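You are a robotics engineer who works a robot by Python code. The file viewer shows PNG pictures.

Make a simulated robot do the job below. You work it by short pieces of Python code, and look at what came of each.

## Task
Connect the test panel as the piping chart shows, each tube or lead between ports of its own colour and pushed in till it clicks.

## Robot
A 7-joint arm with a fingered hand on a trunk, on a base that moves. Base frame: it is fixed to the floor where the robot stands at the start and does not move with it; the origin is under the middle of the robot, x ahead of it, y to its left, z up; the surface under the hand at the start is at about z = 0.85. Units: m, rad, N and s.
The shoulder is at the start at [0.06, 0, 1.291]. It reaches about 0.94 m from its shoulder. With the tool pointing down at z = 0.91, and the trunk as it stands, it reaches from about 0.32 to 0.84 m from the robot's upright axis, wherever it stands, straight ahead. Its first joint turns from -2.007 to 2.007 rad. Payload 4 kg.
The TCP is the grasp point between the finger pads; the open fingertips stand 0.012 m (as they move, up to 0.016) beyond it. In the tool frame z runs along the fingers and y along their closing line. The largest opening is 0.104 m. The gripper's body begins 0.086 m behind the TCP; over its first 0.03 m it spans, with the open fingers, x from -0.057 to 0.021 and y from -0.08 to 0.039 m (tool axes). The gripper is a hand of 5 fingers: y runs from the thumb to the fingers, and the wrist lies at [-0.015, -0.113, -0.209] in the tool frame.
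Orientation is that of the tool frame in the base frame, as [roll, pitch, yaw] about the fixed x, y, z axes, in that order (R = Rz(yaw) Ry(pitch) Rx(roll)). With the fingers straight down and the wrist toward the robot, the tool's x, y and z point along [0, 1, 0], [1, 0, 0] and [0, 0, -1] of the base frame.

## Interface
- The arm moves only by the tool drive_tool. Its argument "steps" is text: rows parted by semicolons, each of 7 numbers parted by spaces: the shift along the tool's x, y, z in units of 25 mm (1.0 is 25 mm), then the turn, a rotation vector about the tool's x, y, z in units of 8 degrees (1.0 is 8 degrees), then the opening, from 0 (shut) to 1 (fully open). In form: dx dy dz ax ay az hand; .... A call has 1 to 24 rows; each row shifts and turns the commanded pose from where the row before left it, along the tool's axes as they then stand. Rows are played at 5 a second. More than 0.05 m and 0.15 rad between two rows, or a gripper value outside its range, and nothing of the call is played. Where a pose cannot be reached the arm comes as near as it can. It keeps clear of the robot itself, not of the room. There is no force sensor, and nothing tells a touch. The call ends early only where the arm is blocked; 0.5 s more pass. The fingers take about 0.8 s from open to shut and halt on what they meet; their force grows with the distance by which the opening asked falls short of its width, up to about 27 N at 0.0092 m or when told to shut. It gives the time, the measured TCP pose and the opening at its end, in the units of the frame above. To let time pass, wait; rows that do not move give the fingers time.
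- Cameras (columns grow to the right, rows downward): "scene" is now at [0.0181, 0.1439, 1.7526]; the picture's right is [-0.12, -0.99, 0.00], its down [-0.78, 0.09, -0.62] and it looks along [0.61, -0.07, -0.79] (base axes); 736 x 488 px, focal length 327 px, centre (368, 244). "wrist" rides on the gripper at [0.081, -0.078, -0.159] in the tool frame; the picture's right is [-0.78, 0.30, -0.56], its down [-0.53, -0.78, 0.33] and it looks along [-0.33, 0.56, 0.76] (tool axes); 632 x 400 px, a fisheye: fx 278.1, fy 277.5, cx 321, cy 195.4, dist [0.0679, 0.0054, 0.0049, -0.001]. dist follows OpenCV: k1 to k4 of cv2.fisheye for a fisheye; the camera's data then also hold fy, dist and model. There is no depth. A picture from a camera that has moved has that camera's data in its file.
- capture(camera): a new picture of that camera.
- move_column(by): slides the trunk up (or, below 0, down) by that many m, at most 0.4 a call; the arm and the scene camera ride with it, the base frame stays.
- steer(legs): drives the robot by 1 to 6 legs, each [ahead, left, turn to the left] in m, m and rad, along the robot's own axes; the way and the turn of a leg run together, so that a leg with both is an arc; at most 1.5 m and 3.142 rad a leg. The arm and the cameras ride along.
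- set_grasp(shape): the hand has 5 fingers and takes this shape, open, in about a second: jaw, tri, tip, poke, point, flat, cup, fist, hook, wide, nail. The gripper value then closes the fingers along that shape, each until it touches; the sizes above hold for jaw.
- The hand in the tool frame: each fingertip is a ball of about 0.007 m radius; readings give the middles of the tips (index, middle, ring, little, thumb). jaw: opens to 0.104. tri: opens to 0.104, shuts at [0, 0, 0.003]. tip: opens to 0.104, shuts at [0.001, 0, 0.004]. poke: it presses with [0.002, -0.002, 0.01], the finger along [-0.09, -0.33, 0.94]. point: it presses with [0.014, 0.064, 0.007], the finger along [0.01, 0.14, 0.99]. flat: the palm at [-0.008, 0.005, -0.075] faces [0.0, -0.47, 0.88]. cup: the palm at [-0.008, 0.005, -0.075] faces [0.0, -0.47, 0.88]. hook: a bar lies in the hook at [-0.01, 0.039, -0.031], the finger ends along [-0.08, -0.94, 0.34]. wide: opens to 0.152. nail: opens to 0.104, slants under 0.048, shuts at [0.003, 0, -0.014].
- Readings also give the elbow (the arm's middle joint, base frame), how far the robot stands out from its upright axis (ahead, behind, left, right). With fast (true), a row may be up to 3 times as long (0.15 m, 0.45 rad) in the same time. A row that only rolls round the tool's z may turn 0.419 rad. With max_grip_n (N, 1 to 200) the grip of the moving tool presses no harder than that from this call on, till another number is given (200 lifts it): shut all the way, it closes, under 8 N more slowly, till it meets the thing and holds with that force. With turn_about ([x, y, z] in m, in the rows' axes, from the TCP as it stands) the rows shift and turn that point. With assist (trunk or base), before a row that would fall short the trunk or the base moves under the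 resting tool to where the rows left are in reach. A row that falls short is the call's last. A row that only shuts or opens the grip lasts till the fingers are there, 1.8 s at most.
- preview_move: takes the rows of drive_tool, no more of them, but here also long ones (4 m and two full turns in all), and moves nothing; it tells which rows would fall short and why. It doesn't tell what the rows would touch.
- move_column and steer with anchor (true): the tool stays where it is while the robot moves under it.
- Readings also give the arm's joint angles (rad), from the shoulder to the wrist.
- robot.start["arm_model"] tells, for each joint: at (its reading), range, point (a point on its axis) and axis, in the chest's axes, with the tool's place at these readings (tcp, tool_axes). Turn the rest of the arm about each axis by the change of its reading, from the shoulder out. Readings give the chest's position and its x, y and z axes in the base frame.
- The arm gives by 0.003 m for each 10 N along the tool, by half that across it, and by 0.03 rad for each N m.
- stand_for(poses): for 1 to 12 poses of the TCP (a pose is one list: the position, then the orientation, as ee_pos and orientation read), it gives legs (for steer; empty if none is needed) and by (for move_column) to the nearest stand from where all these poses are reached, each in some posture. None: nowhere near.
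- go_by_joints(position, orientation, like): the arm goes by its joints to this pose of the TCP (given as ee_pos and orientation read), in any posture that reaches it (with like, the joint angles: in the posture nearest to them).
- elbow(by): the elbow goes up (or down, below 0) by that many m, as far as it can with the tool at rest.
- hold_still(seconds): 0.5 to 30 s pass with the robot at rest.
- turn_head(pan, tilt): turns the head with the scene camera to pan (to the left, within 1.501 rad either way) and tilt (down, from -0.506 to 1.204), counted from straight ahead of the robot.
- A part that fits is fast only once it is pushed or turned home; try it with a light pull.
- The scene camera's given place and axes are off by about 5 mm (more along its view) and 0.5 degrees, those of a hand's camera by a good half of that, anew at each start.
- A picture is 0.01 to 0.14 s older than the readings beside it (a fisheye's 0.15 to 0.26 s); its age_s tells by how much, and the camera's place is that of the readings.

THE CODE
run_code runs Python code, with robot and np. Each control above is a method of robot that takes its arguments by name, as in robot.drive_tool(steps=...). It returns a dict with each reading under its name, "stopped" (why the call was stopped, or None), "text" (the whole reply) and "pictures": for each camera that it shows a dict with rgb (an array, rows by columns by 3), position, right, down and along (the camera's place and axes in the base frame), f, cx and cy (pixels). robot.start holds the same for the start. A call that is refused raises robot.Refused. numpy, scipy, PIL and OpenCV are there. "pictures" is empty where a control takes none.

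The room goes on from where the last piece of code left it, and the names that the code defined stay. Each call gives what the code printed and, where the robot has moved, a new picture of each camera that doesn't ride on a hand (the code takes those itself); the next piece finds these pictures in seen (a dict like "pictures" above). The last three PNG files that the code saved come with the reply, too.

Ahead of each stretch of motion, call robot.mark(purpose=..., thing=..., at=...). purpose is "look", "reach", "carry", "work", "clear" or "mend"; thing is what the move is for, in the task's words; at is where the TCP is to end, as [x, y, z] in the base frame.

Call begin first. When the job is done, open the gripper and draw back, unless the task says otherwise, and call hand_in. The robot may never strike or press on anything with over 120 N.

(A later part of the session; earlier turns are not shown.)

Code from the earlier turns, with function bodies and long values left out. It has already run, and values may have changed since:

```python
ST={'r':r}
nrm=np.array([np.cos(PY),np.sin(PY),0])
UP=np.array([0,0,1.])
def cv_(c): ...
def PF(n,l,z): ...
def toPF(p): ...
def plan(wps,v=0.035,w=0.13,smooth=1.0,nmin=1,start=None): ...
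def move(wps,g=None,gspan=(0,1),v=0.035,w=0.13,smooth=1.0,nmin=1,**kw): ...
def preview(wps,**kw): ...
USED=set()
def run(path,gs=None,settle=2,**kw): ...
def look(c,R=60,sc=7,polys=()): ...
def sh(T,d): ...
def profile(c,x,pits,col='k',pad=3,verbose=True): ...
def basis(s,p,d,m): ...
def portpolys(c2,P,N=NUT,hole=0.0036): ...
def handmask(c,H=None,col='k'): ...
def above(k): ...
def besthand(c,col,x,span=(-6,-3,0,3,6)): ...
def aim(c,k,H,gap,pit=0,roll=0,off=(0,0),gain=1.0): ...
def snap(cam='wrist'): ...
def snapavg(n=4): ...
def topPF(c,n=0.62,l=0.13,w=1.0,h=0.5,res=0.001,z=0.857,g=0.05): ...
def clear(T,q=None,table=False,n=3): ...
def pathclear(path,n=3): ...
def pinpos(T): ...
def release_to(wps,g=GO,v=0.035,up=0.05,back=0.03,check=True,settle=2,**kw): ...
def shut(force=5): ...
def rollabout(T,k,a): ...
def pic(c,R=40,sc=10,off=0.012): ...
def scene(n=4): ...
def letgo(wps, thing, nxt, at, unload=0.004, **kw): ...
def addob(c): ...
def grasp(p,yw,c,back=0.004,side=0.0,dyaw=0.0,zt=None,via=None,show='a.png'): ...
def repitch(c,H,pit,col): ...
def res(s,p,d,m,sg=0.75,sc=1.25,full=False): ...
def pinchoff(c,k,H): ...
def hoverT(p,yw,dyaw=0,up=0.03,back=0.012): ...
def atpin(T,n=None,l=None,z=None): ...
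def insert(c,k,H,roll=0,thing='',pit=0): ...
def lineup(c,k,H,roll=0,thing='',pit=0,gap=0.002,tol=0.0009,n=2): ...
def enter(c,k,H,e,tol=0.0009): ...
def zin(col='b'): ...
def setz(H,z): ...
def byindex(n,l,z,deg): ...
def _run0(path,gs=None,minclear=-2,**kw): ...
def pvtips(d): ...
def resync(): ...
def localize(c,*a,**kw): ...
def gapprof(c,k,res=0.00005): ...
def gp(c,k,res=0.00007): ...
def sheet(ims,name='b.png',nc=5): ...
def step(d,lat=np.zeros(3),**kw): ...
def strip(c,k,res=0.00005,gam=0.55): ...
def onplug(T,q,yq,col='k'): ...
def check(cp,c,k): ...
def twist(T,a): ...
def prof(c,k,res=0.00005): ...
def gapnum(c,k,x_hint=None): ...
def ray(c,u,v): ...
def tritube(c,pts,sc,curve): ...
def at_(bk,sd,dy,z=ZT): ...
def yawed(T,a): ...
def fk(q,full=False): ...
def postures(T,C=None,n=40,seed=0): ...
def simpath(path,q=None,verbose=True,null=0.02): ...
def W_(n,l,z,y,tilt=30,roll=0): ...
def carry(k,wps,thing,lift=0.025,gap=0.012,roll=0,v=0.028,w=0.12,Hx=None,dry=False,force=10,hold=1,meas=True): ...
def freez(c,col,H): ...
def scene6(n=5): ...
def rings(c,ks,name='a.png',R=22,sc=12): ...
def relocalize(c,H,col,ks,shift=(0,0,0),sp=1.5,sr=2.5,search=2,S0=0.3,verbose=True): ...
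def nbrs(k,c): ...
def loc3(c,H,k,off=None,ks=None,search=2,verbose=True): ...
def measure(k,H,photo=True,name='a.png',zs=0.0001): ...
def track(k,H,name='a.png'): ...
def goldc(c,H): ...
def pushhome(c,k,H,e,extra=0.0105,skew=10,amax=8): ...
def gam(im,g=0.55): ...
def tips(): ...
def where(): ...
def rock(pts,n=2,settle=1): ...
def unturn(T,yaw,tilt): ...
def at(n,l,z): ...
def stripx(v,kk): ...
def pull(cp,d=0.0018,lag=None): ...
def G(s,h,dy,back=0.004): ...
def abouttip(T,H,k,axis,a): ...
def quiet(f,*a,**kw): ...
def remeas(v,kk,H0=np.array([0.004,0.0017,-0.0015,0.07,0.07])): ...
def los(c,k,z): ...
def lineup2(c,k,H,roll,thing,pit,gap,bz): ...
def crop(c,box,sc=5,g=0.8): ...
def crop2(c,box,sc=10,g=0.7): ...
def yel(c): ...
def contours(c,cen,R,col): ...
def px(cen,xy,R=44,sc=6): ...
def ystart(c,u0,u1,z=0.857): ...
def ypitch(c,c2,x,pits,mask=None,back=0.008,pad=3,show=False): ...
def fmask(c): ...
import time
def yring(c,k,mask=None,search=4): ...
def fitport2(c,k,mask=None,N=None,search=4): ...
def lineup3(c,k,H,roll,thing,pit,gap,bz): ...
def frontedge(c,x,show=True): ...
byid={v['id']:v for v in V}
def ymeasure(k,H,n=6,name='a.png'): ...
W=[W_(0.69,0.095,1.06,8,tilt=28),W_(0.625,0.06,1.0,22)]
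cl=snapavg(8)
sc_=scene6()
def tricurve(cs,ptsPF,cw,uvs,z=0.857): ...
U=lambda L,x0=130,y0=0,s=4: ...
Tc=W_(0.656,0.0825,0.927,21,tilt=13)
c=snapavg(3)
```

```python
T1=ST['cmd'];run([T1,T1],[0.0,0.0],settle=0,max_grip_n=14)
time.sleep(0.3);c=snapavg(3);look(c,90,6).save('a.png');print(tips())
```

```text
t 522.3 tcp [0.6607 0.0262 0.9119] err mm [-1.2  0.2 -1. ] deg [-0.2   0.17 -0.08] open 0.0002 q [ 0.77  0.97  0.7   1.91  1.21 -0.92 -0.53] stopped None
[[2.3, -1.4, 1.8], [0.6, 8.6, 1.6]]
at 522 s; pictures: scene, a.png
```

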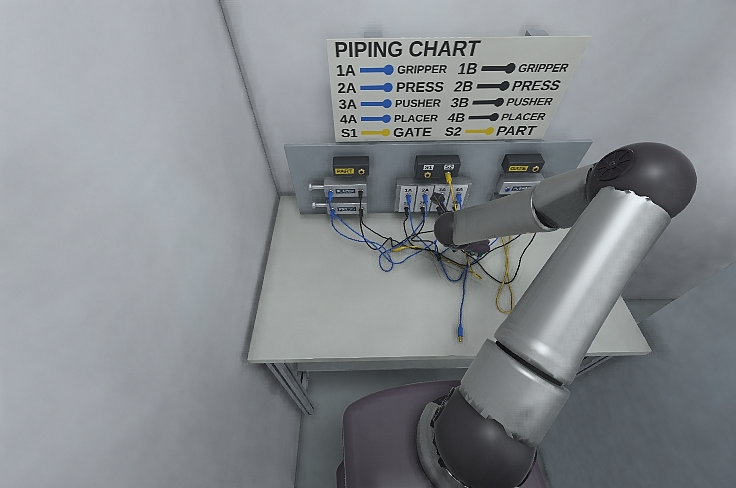

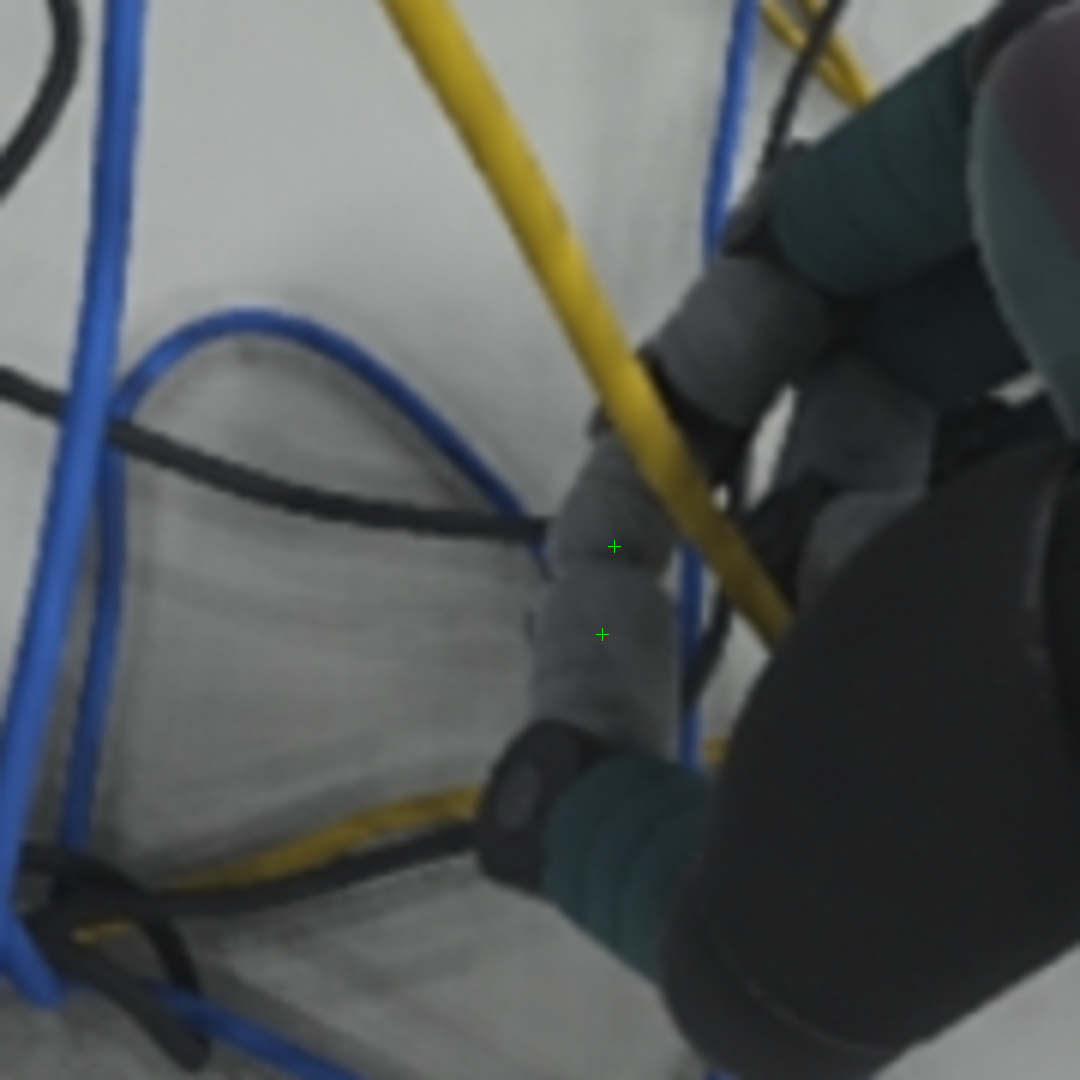

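```python
Te=W_(0.555,0.005,0.90,30,tilt=13)
robot.mark(purpose='work',thing='yellow lead (draw its other plug from under the tubes)',at=W_(0.42,-0.02,0.885,25,tilt=13)[:3,3].tolist())
move([W_(0.60,0.045,0.912,25,tilt=13),Te],v=0.012,w=0.1,smooth=0.6,max_grip_n=6)
c=snapavg(3);crop(c,(0,0,480,400),3).save('a.png');print(tips())
sc_=scene6();topPF(sc_,n=0.68,l=0.05,w=0.6,h=0.6,res=0.0005).save('b.png')
```

```text
t 525.6 tcp [ 0.5576 -0.0406  0.8877] err mm [2.9 1.8 1.8] deg [-0.15  0.24 -0.18] open 0.0002 q [ 1.09  0.94  0.6   2.15  0.7  -0.75 -0.4 ] stopped None
[[3.3, -1.2, 1.5], [0.6, 7.8, 1.2]]
at 527 s; pictures: scene, a.png, b.png
```

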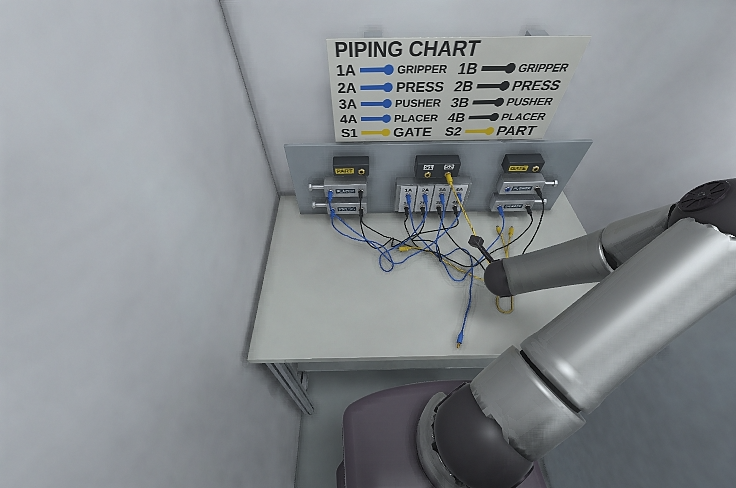

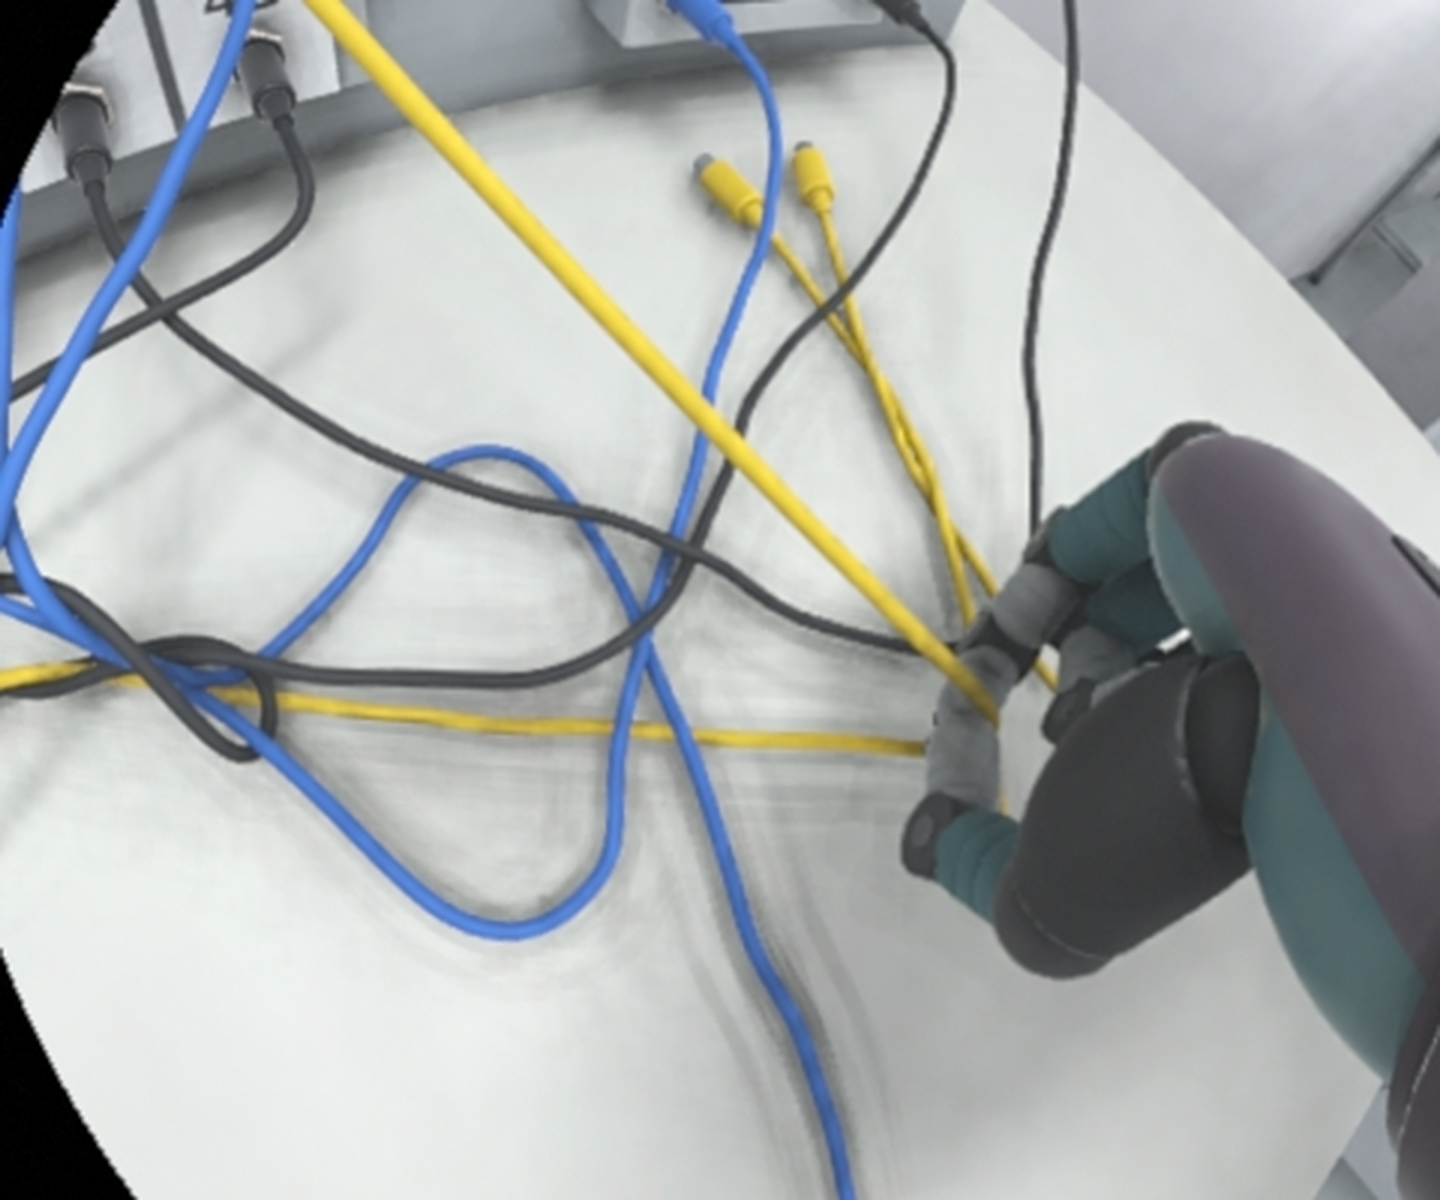

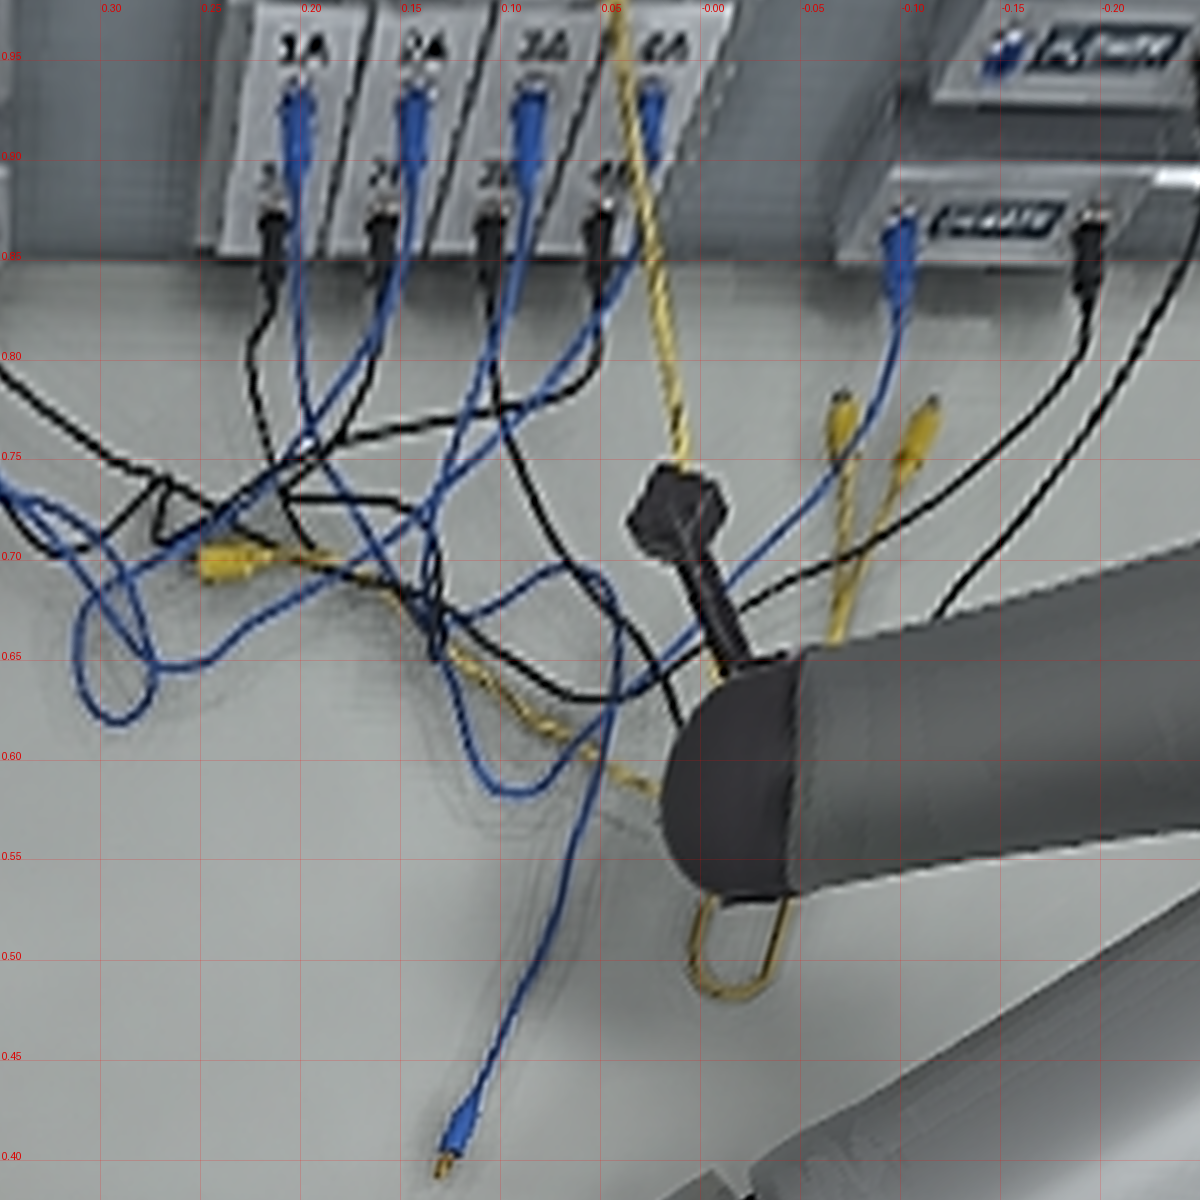

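```python
S_=np.array([0.765,0.121,1.05])
for q in [(0.56,0.0,0.93),(0.553,-0.025,0.99),(0.555,-0.04,1.07),(0.575,0.0,1.2),(0.60,0.04,1.245)]:print(q,round(np.linalg.norm(np.array(q)-S_),3))
Wl=[W_(0.56,0.0,0.93,30,tilt=13),W_(0.553,-0.025,0.99,30,tilt=15),W_(0.555,-0.04,1.06,30,tilt=18)]
Wl2=[W_(0.575,0.0,1.2,25,tilt=25),W_(0.60,0.04,1.245,20,tilt=30),W_(0.53,0.19,1.17,5,tilt=25)]
print(preview(Wl+Wl2).split('fingertips')[0])
robot.mark(purpose='work',thing='yellow lead (lift its other plug from under the tubes)',at=Wl2[1][:3,3].tolist())
move(Wl,v=0.014,w=0.1,smooth=0.8,max_grip_n=8)
c=snapavg(3);crop(c,(0,0,480,400),3).save('a.png');print(tips())
sc_=scene6();topPF(sc_,n=0.68,l=0.05,w=0.6,h=0.6,res=0.0005).save('b.png')
```

```text
(0.56, 0.0, 0.93) 0.267
(0.553, -0.025, 0.99) 0.264
(0.555, -0.04, 1.07) 0.265
(0.575, 0.0, 1.2) 0.271
(0.6, 0.04, 1.245) 0.268
every row is in reach

t 532.0 tcp [ 0.5513 -0.0859  1.0464] err mm [-0.7  0.8  0.3] deg [ 0.12 -0.06  0.14] open 0.0002 q [ 1.15  0.39  0.5   2.14  1.2  -0.19 -0.77] stopped None
[[3.3, -1.2, 1.5], [-0.4, 7.5, 0.9]]
at 532 s; pictures: scene, a.png, b.png
```

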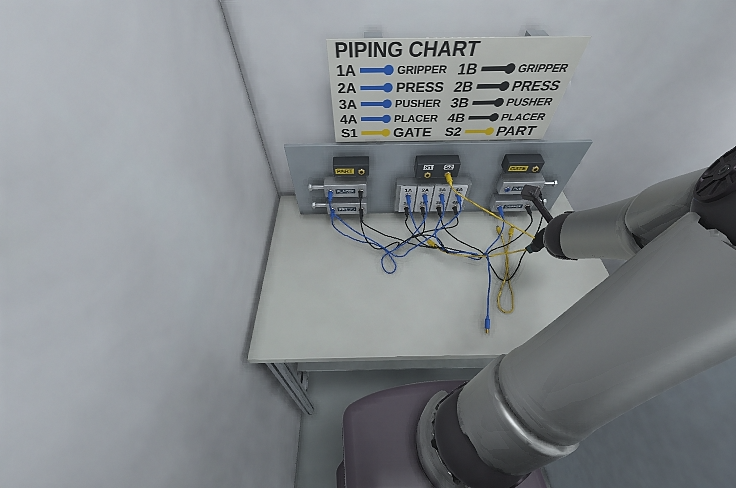

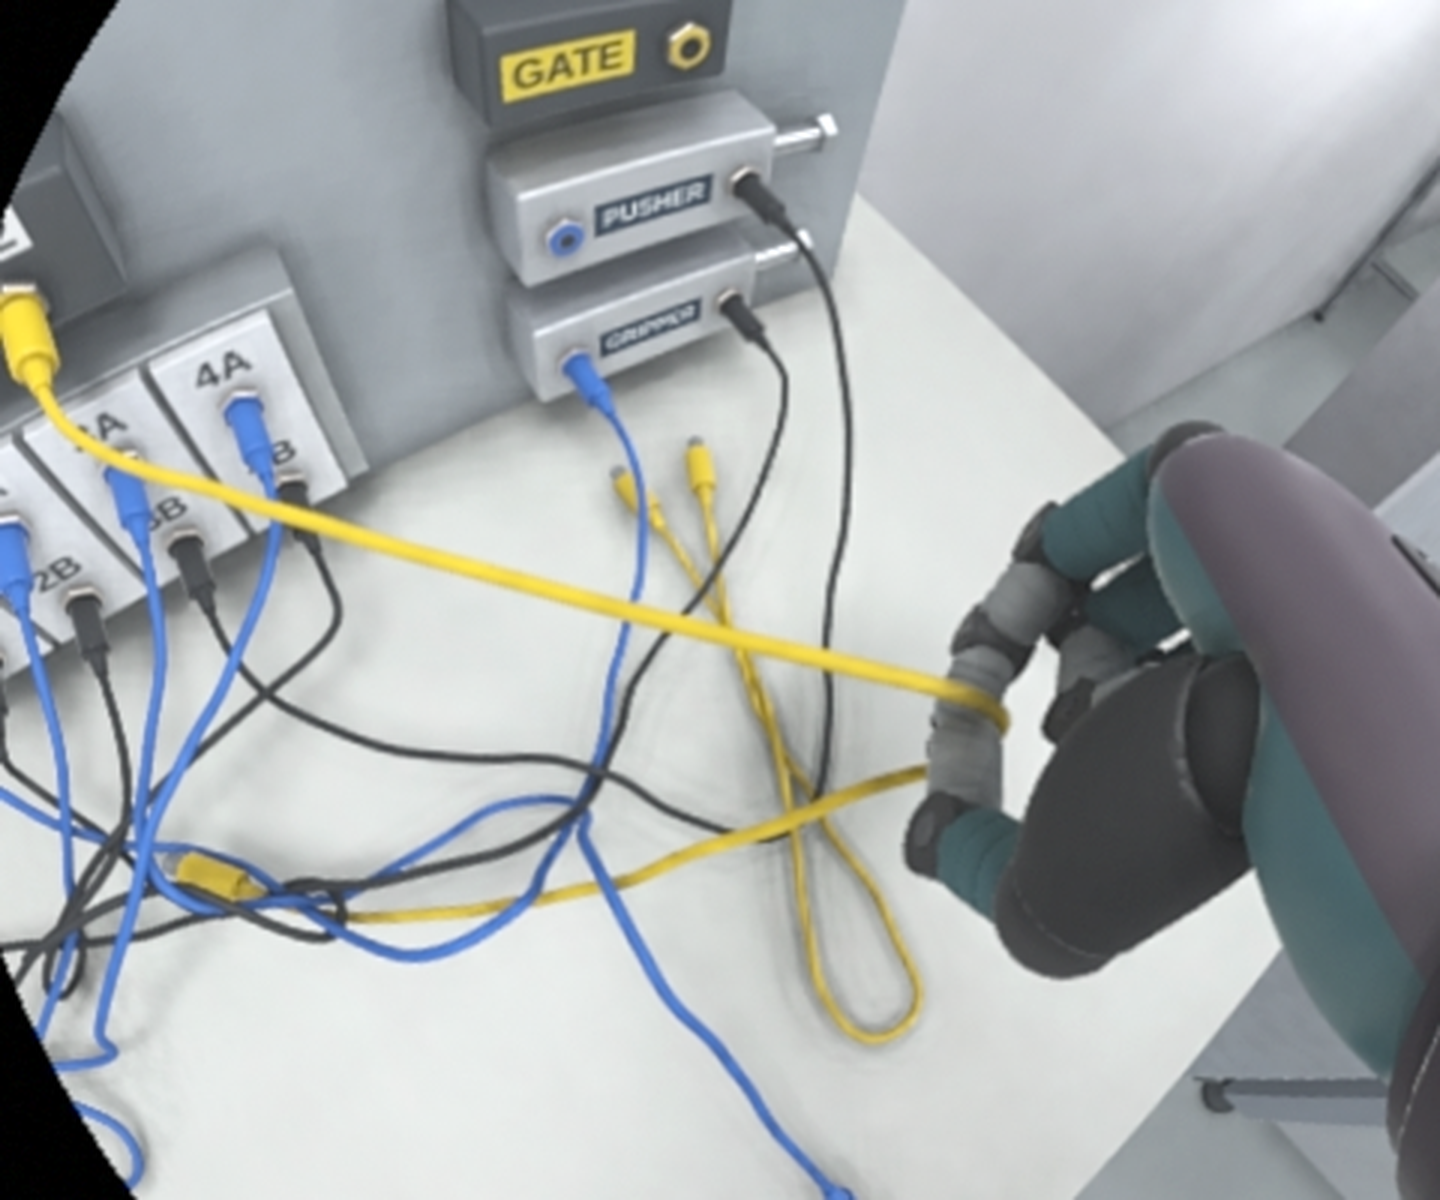

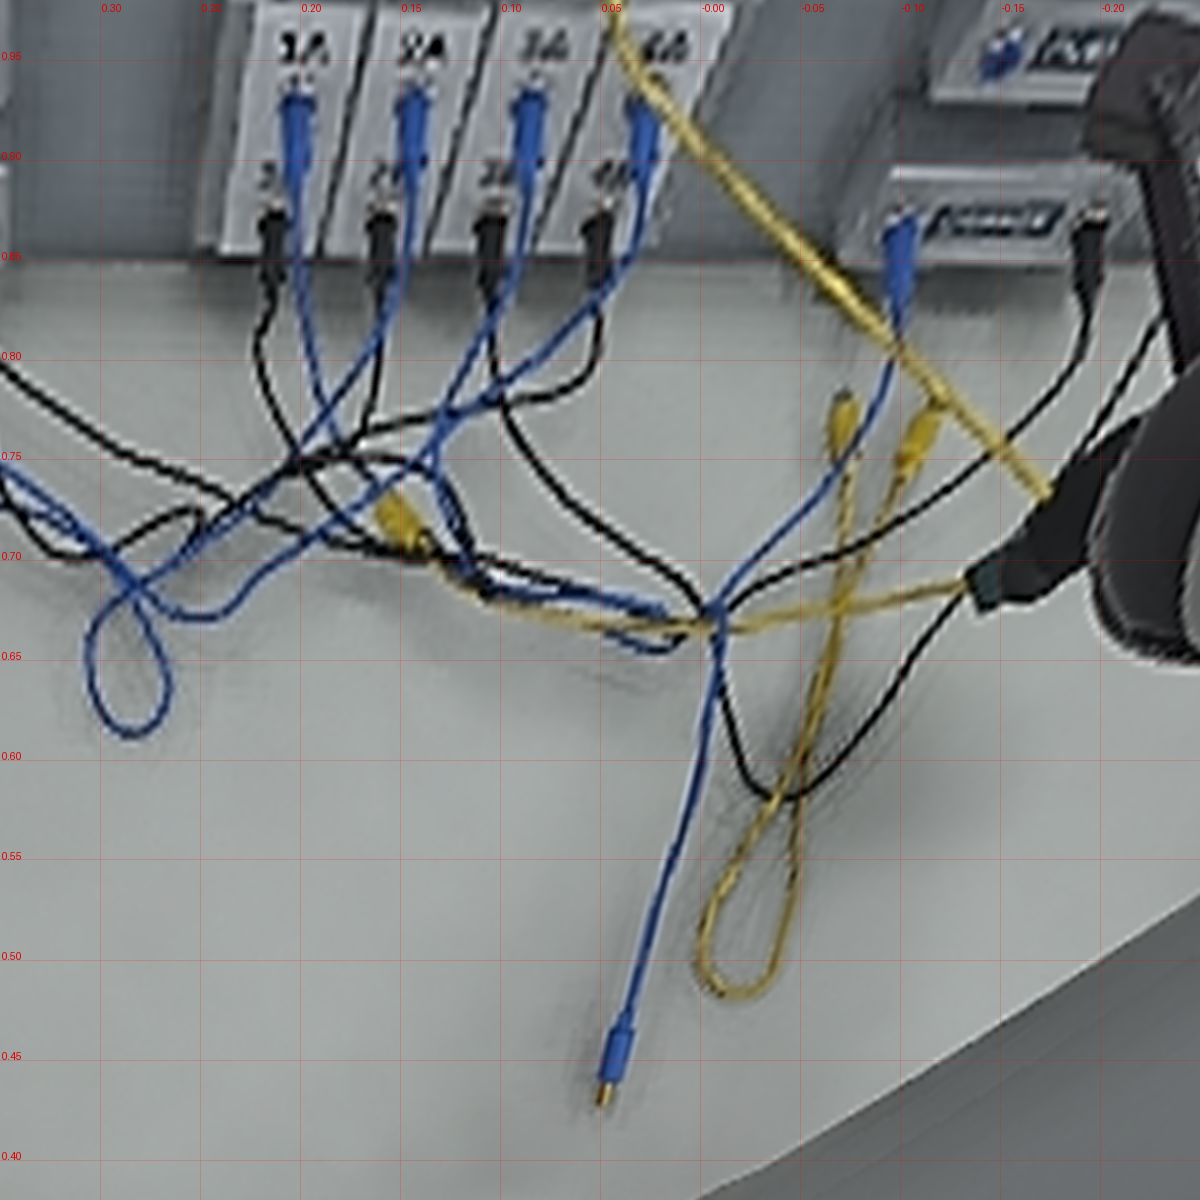

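```python
c=snapavg(16);crop2(c,(20,255,170,340),10).save('a.png')
sc_=scene6();crop2(sc_,(395,215,505,280),14).save('b.png')
```

```text
at 532 s; pictures: a.png, b.png
```

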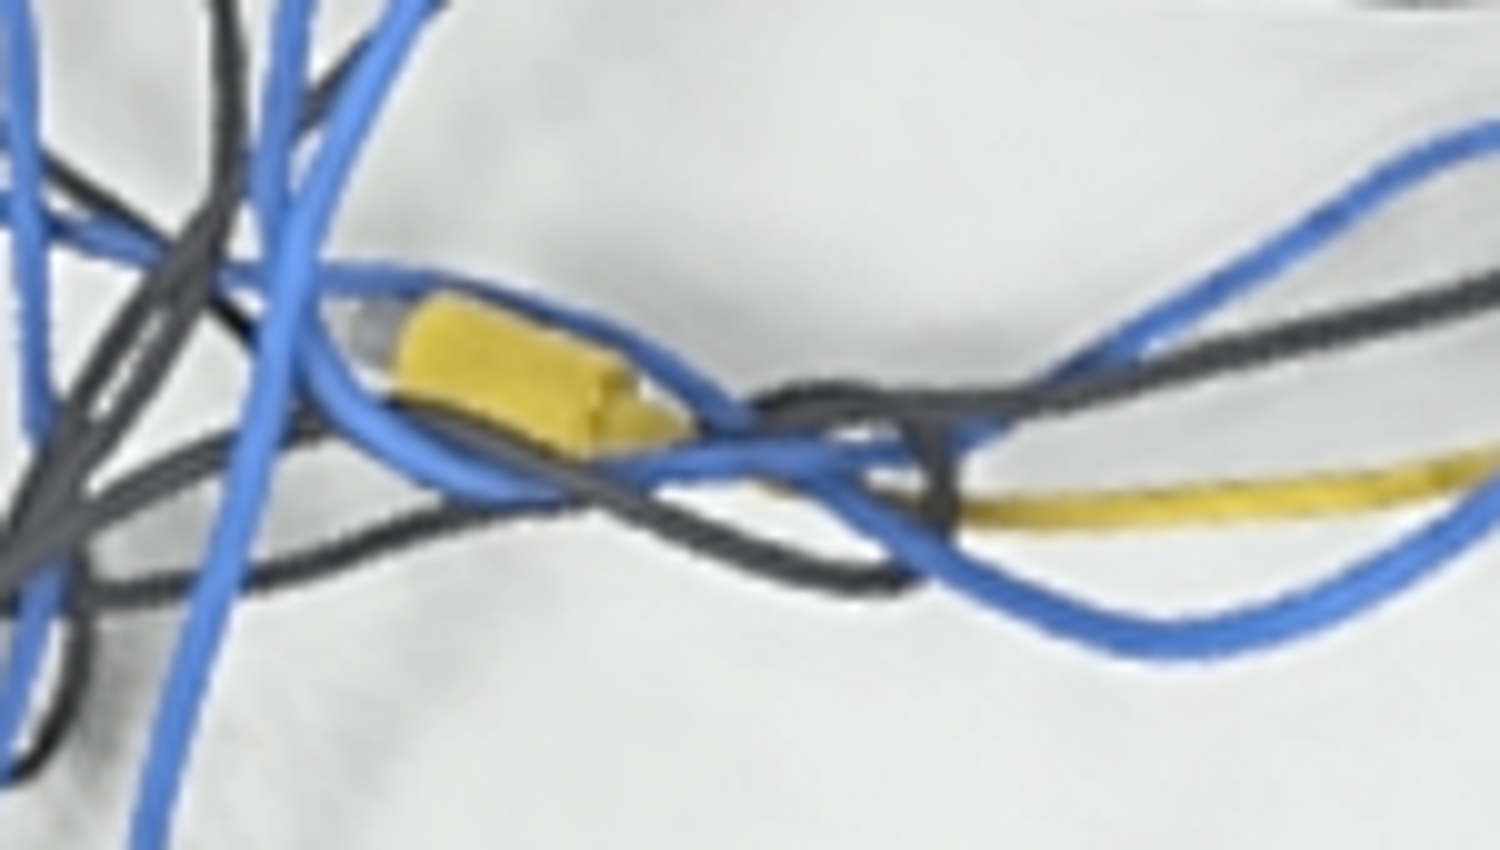

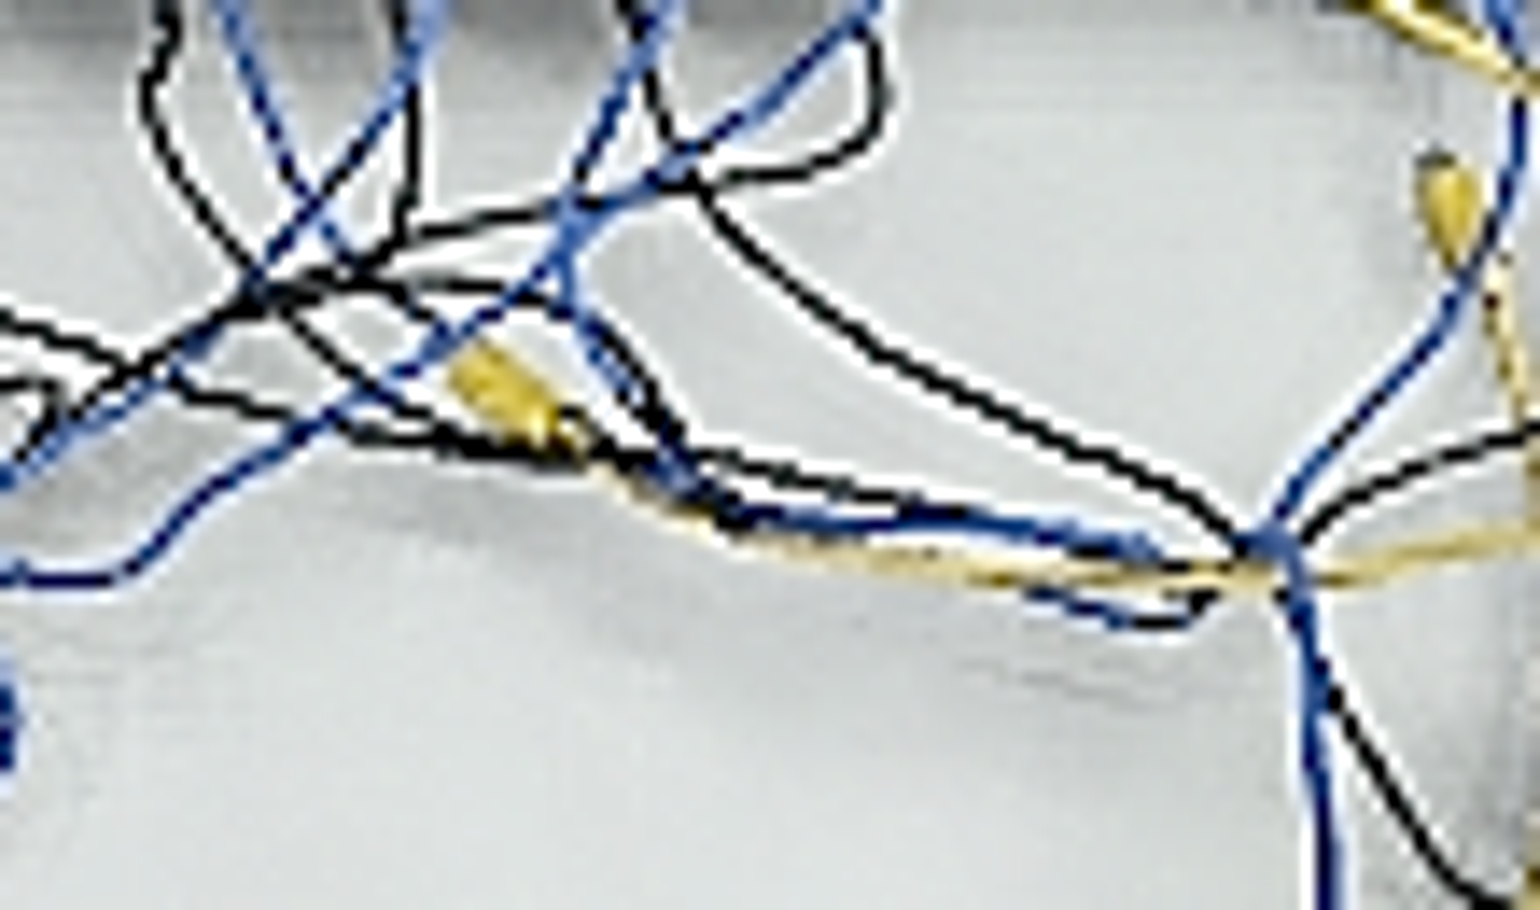

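```python
def look2():
    global c,sc_
    c=snapavg(6);crop2(c,(0,120,360,400),4,0.8).save('a.png');print(tips())
    sc_=scene6();crop2(sc_,(340,160,560,340),7,0.8).save('b.png')
move([W_(0.575,-0.045,1.13,30,tilt=20)],v=0.014,w=0.1)
look2()
```

```text
t 534.0 tcp [ 0.5707 -0.0909  1.1158] err mm [-1.2  2.3 -0.4] deg [ 0.03  0.4  -0.16] open 0.0002 q [ 1.37  0.3   0.76  2.04  2.17 -0.25 -1.73] stopped None
[[3.3, -1.2, 1.5], [-0.4, 7.5, 0.9]]
at 534 s; pictures: scene, a.png, b.png
```

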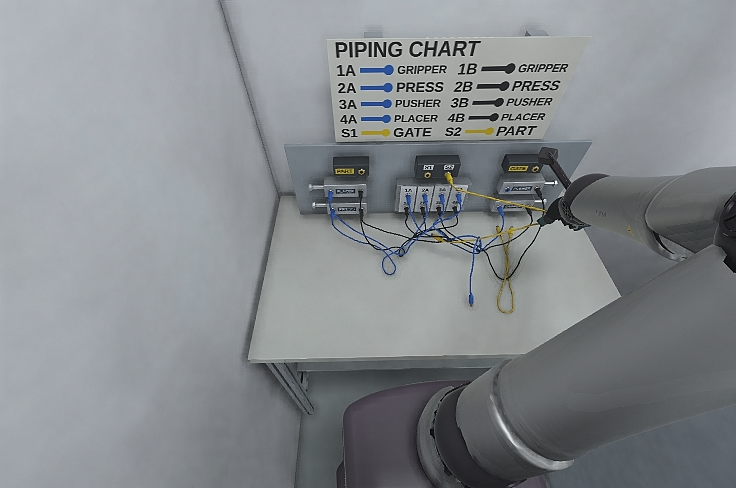

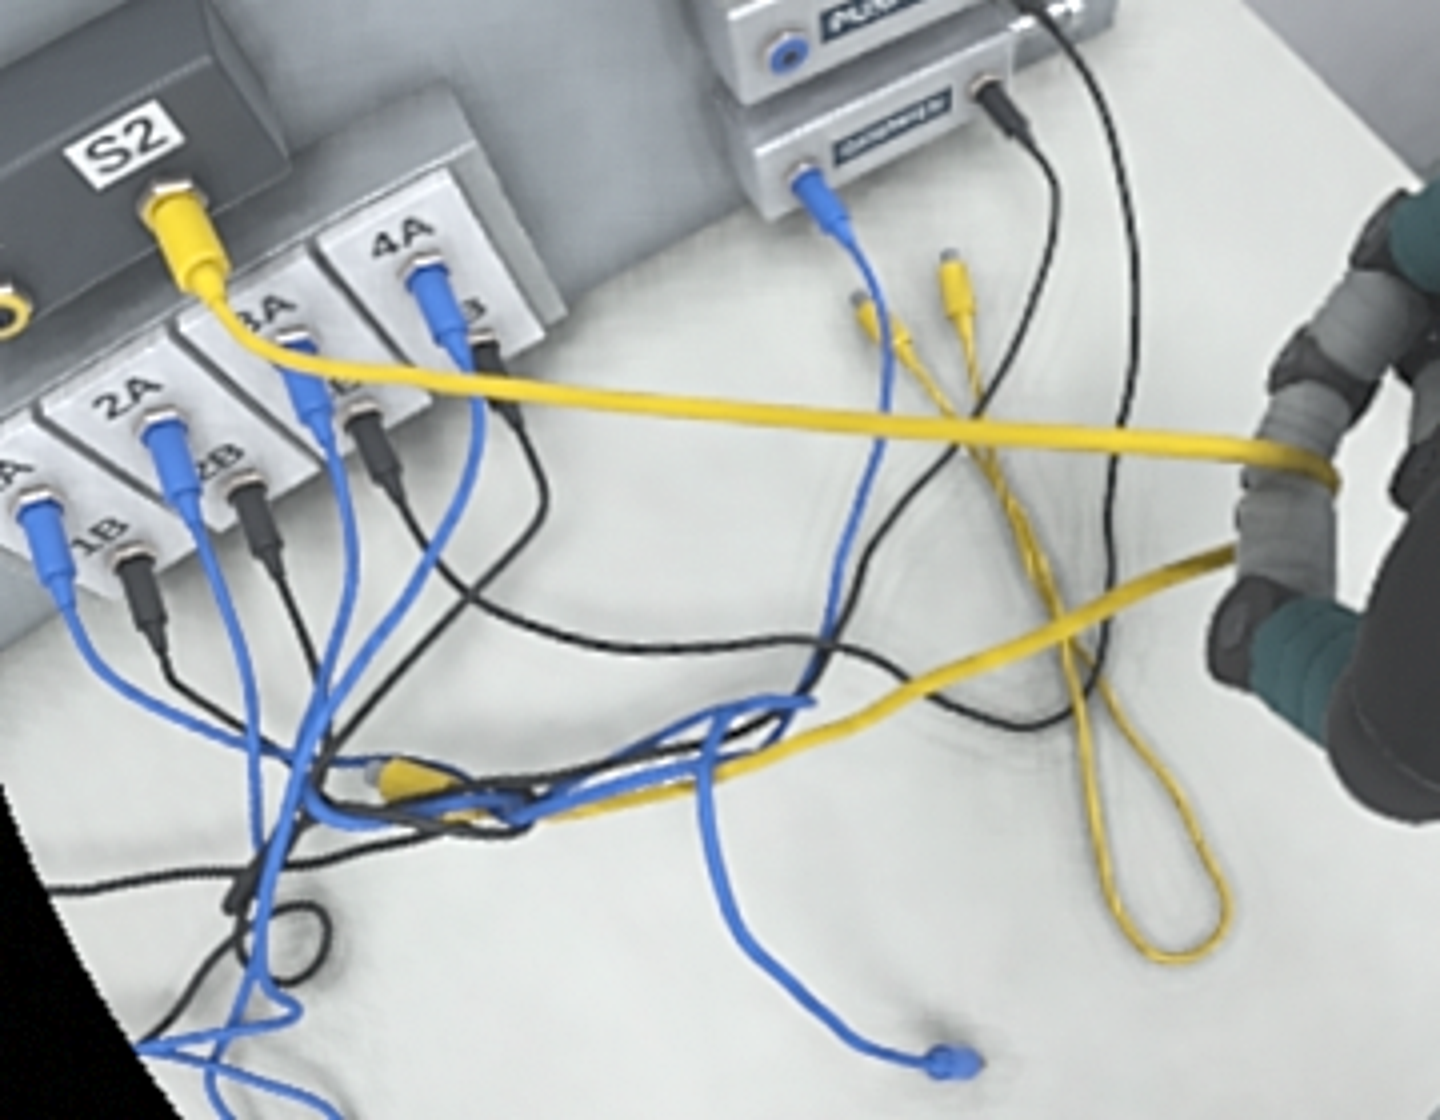

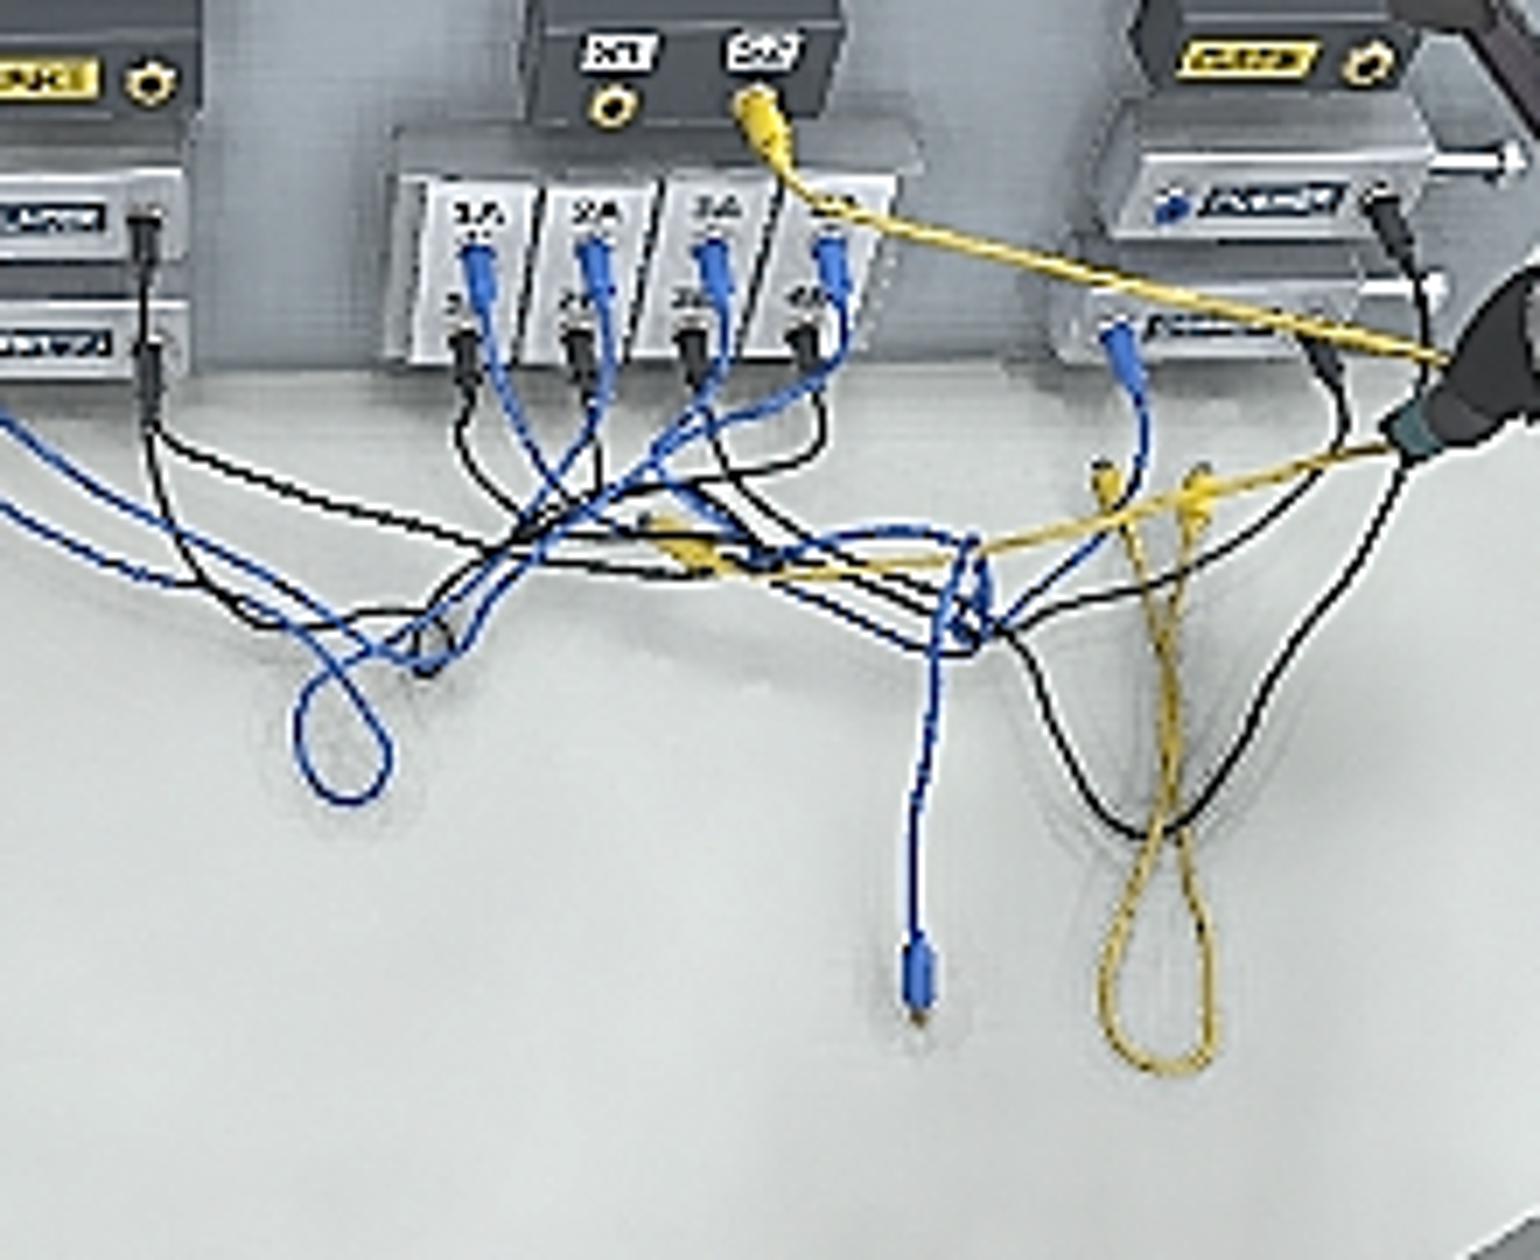

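```python
c=snapavg(16);crop2(c,(60,285,210,355),10).save('a.png')
print(robot.start['arm_model'] if False else [ (j['range']) for j in robot.start['arm_model']['joints']] if 'joints' in robot.start['arm_model'] else robot.start['arm_model'].keys())
for tl,yw_ in [(20,30),(35,20),(40,5),(5,15)]:
    print(tl,yw_);qs=simpath(plan([W_(0.605,-0.045,1.2,yw_,tilt=tl),W_(0.62,0.0,1.245,yw_,tilt=tl)],v=0.025,w=0.1))
```

```text
dict_keys(['at', 'range', 'point', 'axis', 'slides', 'tcp', 'tool_axes'])
20 30
[ 0.579 -0.045  1.14 ] [ 1.42  0.31  0.84  2.01  2.19 -0.29 -1.75] dq 0.08 err 0.0000 [(218, 'GATE', 'iPIP')]
[ 0.588 -0.045  1.161] [ 1.51  0.32  0.96  1.96  2.25 -0.37 -1.82] dq 0.12 err 0.0000 [(217, 'GATE', 'iPIP')]
[ 0.598 -0.044  1.183] [ 1.57  0.34  1.07  1.91  2.28 -0.45 -1.86] dq 0.11 err 0.0000 [(219, 'GATE', 'iDIP')]
[ 0.606 -0.038  1.204] [ 1.62  0.35  1.17  1.87  2.28 -0.53 -1.86] dq 0.10 err 0.0000 [(222, 'GATE', 'iDIP')]
[ 0.612 -0.023  1.222] [ 1.67  0.36  1.29  1.84  2.26 -0.61 -1.82] dq 0.12 err 0.0000 [(217, 'chart', 'iPIP')]
[ 0.617 -0.008  1.237] [ 1.71  0.4   1.43  1.82  2.18 -0.71 -1.74] dq 0.14 err 0.0000 [(212, 'chart', 'iPIP')]
[0.62  0.    1.245] [ 1.72  0.51  1.55  1.81  2.04 -0.83 -1.66] dq 0.13 err 0.0000 [(210, 'chart', 'iPIP')]
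35 20
[ 0.579 -0.045  1.14 ] [ 1.41  0.3   0.81  2.03  2.17 -0.25 -1.68] dq 0.05 err 0.0000 [(220, 'GATE', 'iPIP')]
[ 0.588 -0.045  1.161] [ 1.47  0.28  0.88  2.02  2.19 -0.24 -1.63] dq 0.07 err 0.0000 [(221, 'GATE', 'iDIP')]
[ 0.598 -0.045  1.183] [ 1.52  0.26  0.94  2.    2.21 -0.24 -1.55] dq 0.08 err 0.0000 [(223, 'GATE', 'iDIP')]
[ 0.606 -0.038  1.203] [ 1.57  0.23  1.01  1.99  2.25 -0.25 -1.51] dq 0.07 err 0.0000 [(226, 'GATE', 'iDIP')]
[ 0.612 -0.024  1.221] [ 1.62  0.2   1.1   1.98  2.31 -0.29 -1.52] dq 0.09 err 0.0000 [(230, 'chart', 'iPIP')]
[ 0.617 -0.008  1.237] [ 1.66  0.16  1.18  1.96  2.4  -0.34 -1.56] dq 0.08 err 0.0000 [(225, 'chart', 'iPIP')]
[0.62  0.    1.245] [ 1.66  0.13  1.19  1.95  2.46 -0.35 -1.6 ] dq 0.06 err 0.0000 [(223, 'chart', 'iPIP')]
40 5
[ 0.577 -0.045  1.135] [ 1.35  0.29  0.74  2.04  2.14 -0.24 -1.64] dq 0.08 err 0.0000 [(220, 'GATE', 'iPIP')]
[ 0.582 -0.045  1.146] [ 1.28  0.26  0.67  2.04  2.11 -0.22 -1.51] dq 0.13 err 0.0000 [(223, 'GATE', 'iDIP')]
[ 0.587 -0.045  1.158] [ 1.16  0.22  0.55  2.05  2.08 -0.2  -1.36] dq 0.15 err 0.0000 [(224, 'GATE', 'iDIP')]
[ 0.592 -0.045  1.17 ] [ 1.    0.18  0.39  2.05  2.03 -0.19 -1.2 ] dq 0.17 err 0.0000 [(226, 'GATE', 'iDIP')]
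[ 0.597 -0.045  1.182] [ 0.84  0.16  0.23  2.05  1.96 -0.2  -1.01] dq 0.18 err 0.0000 [(228, 'GATE', 'iDIP')]
[ 0.602 -0.044  1.194] [ 0.69  0.14  0.11  2.05  1.91 -0.22 -0.86] dq 0.15 err 0.0000 [(230, 'GATE', 'iDIP')]
[ 0.607 -0.036  1.207] [ 0.59  0.12  0.04  2.04  1.95 -0.26 -0.83] dq 0.10 err 0.0000 [(234, 'GATE', 'iDIP')]
[ 0.613 -0.022  1.223] [ 0.51  0.09  0.    2.02  2.05 -0.32 -0.9 ] dq 0.10 err 0.0000 [(238, 'GATE', 'iDIP')]
[ 0.618 -0.007  1.238] [ 0.43  0.06 -0.03  2.    2.14 -0.38 -0.96] dq 0.08 err 0.0000 [(234, 'chart', 'iDIP')]
[0.62  0.    1.245] [ 0.37  0.05 -0.07  1.99  2.17 -0.4  -0.99] dq 0.06 err 0.0000 [(231, 'chart', 'iDIP')]
5 15
[ 0.578 -0.045  1.138] [ 1.33  0.3   0.76  2.01  2.19 -0.32 -1.72] dq 0.07 err 0.0000 [(219, 'GATE', 'iPIP')]
[ 0.585 -0.045  1.154] [ 1.23  0.27  0.71  1.94  2.25 -0.47 -1.72] dq 0.14 err 0.0000 [(220, 'GATE', 'iPIP')]
[ 0.593 -0.045  1.172] [ 1.09  0.27  0.61  1.86  2.29 -0.62 -1.72] dq 0.16 err 0.0000 [(222, 'GATE', 'iDIP')]
[ 0.6   -0.044  1.19 ] [ 0.95  0.27  0.52  1.77  2.32 -0.77 -1.72] dq 0.15 err 0.0000 [(201, 'chart', 'cam')]
[ 0.607 -0.036  1.207] [ 0.83  0.27  0.44  1.71  2.35 -0.87 -1.72] dq 0.12 err 0.0000 [(186, 'chart', 'cam')]
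[ 0.613 -0.022  1.223] [ 0.73  0.25  0.37  1.67  2.39 -0.93 -1.73] dq 0.10 err 0.0000 [(178, 'chart', 'cam')]
[ 0.618 -0.007  1.238] [ 0.65  0.23  0.32  1.65  2.42 -0.97 -1.75] dq 0.08 err 0.0000 [(174, 'chart', 'cam')]
[ 0.62  -0.     1.245] [ 0.59  0.22  0.26  1.63  2.44 -0.99 -1.75] dq 0.06 err 0.0000 [(172, 'chart', 'cam')]
at 534 s; pictures: a.png
```

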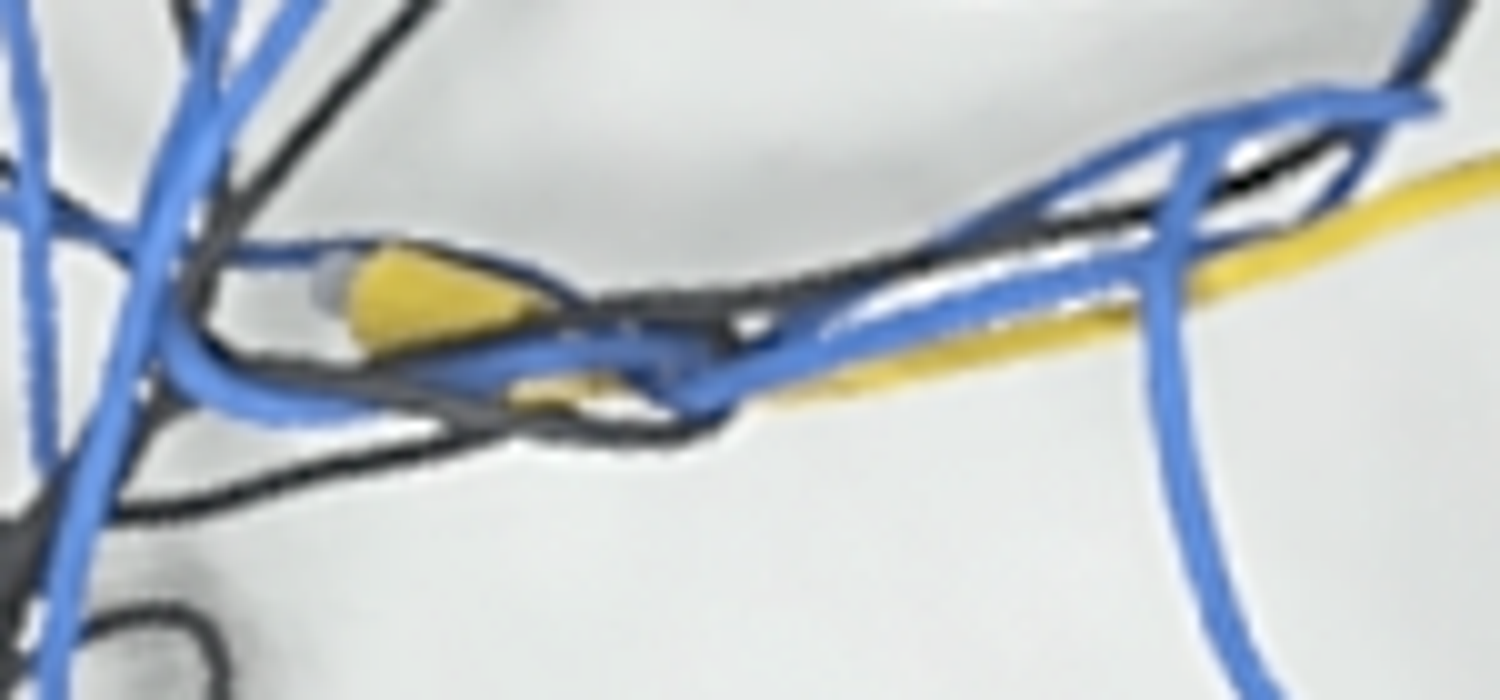

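```python
Wl=[W_(0.60,-0.05,1.18,18,tilt=10)]
print(preview(Wl).split('fingertips')[0])
move(Wl,v=0.012,w=0.06)
look2()
```

```text
every row is in reach

t 535.7 tcp [ 0.593  -0.1001  1.1644] err mm [-1.1  1.4 -1.5] deg [-0.3   0.14 -0.13] open 0.0002 q [ 1.17  0.31  0.76  1.82  2.19 -0.74 -1.62] stopped None
[[3.3, -1.2, 1.5], [-0.4, 7.5, 0.9]]
at 537 s; pictures: scene, a.png, b.png
```

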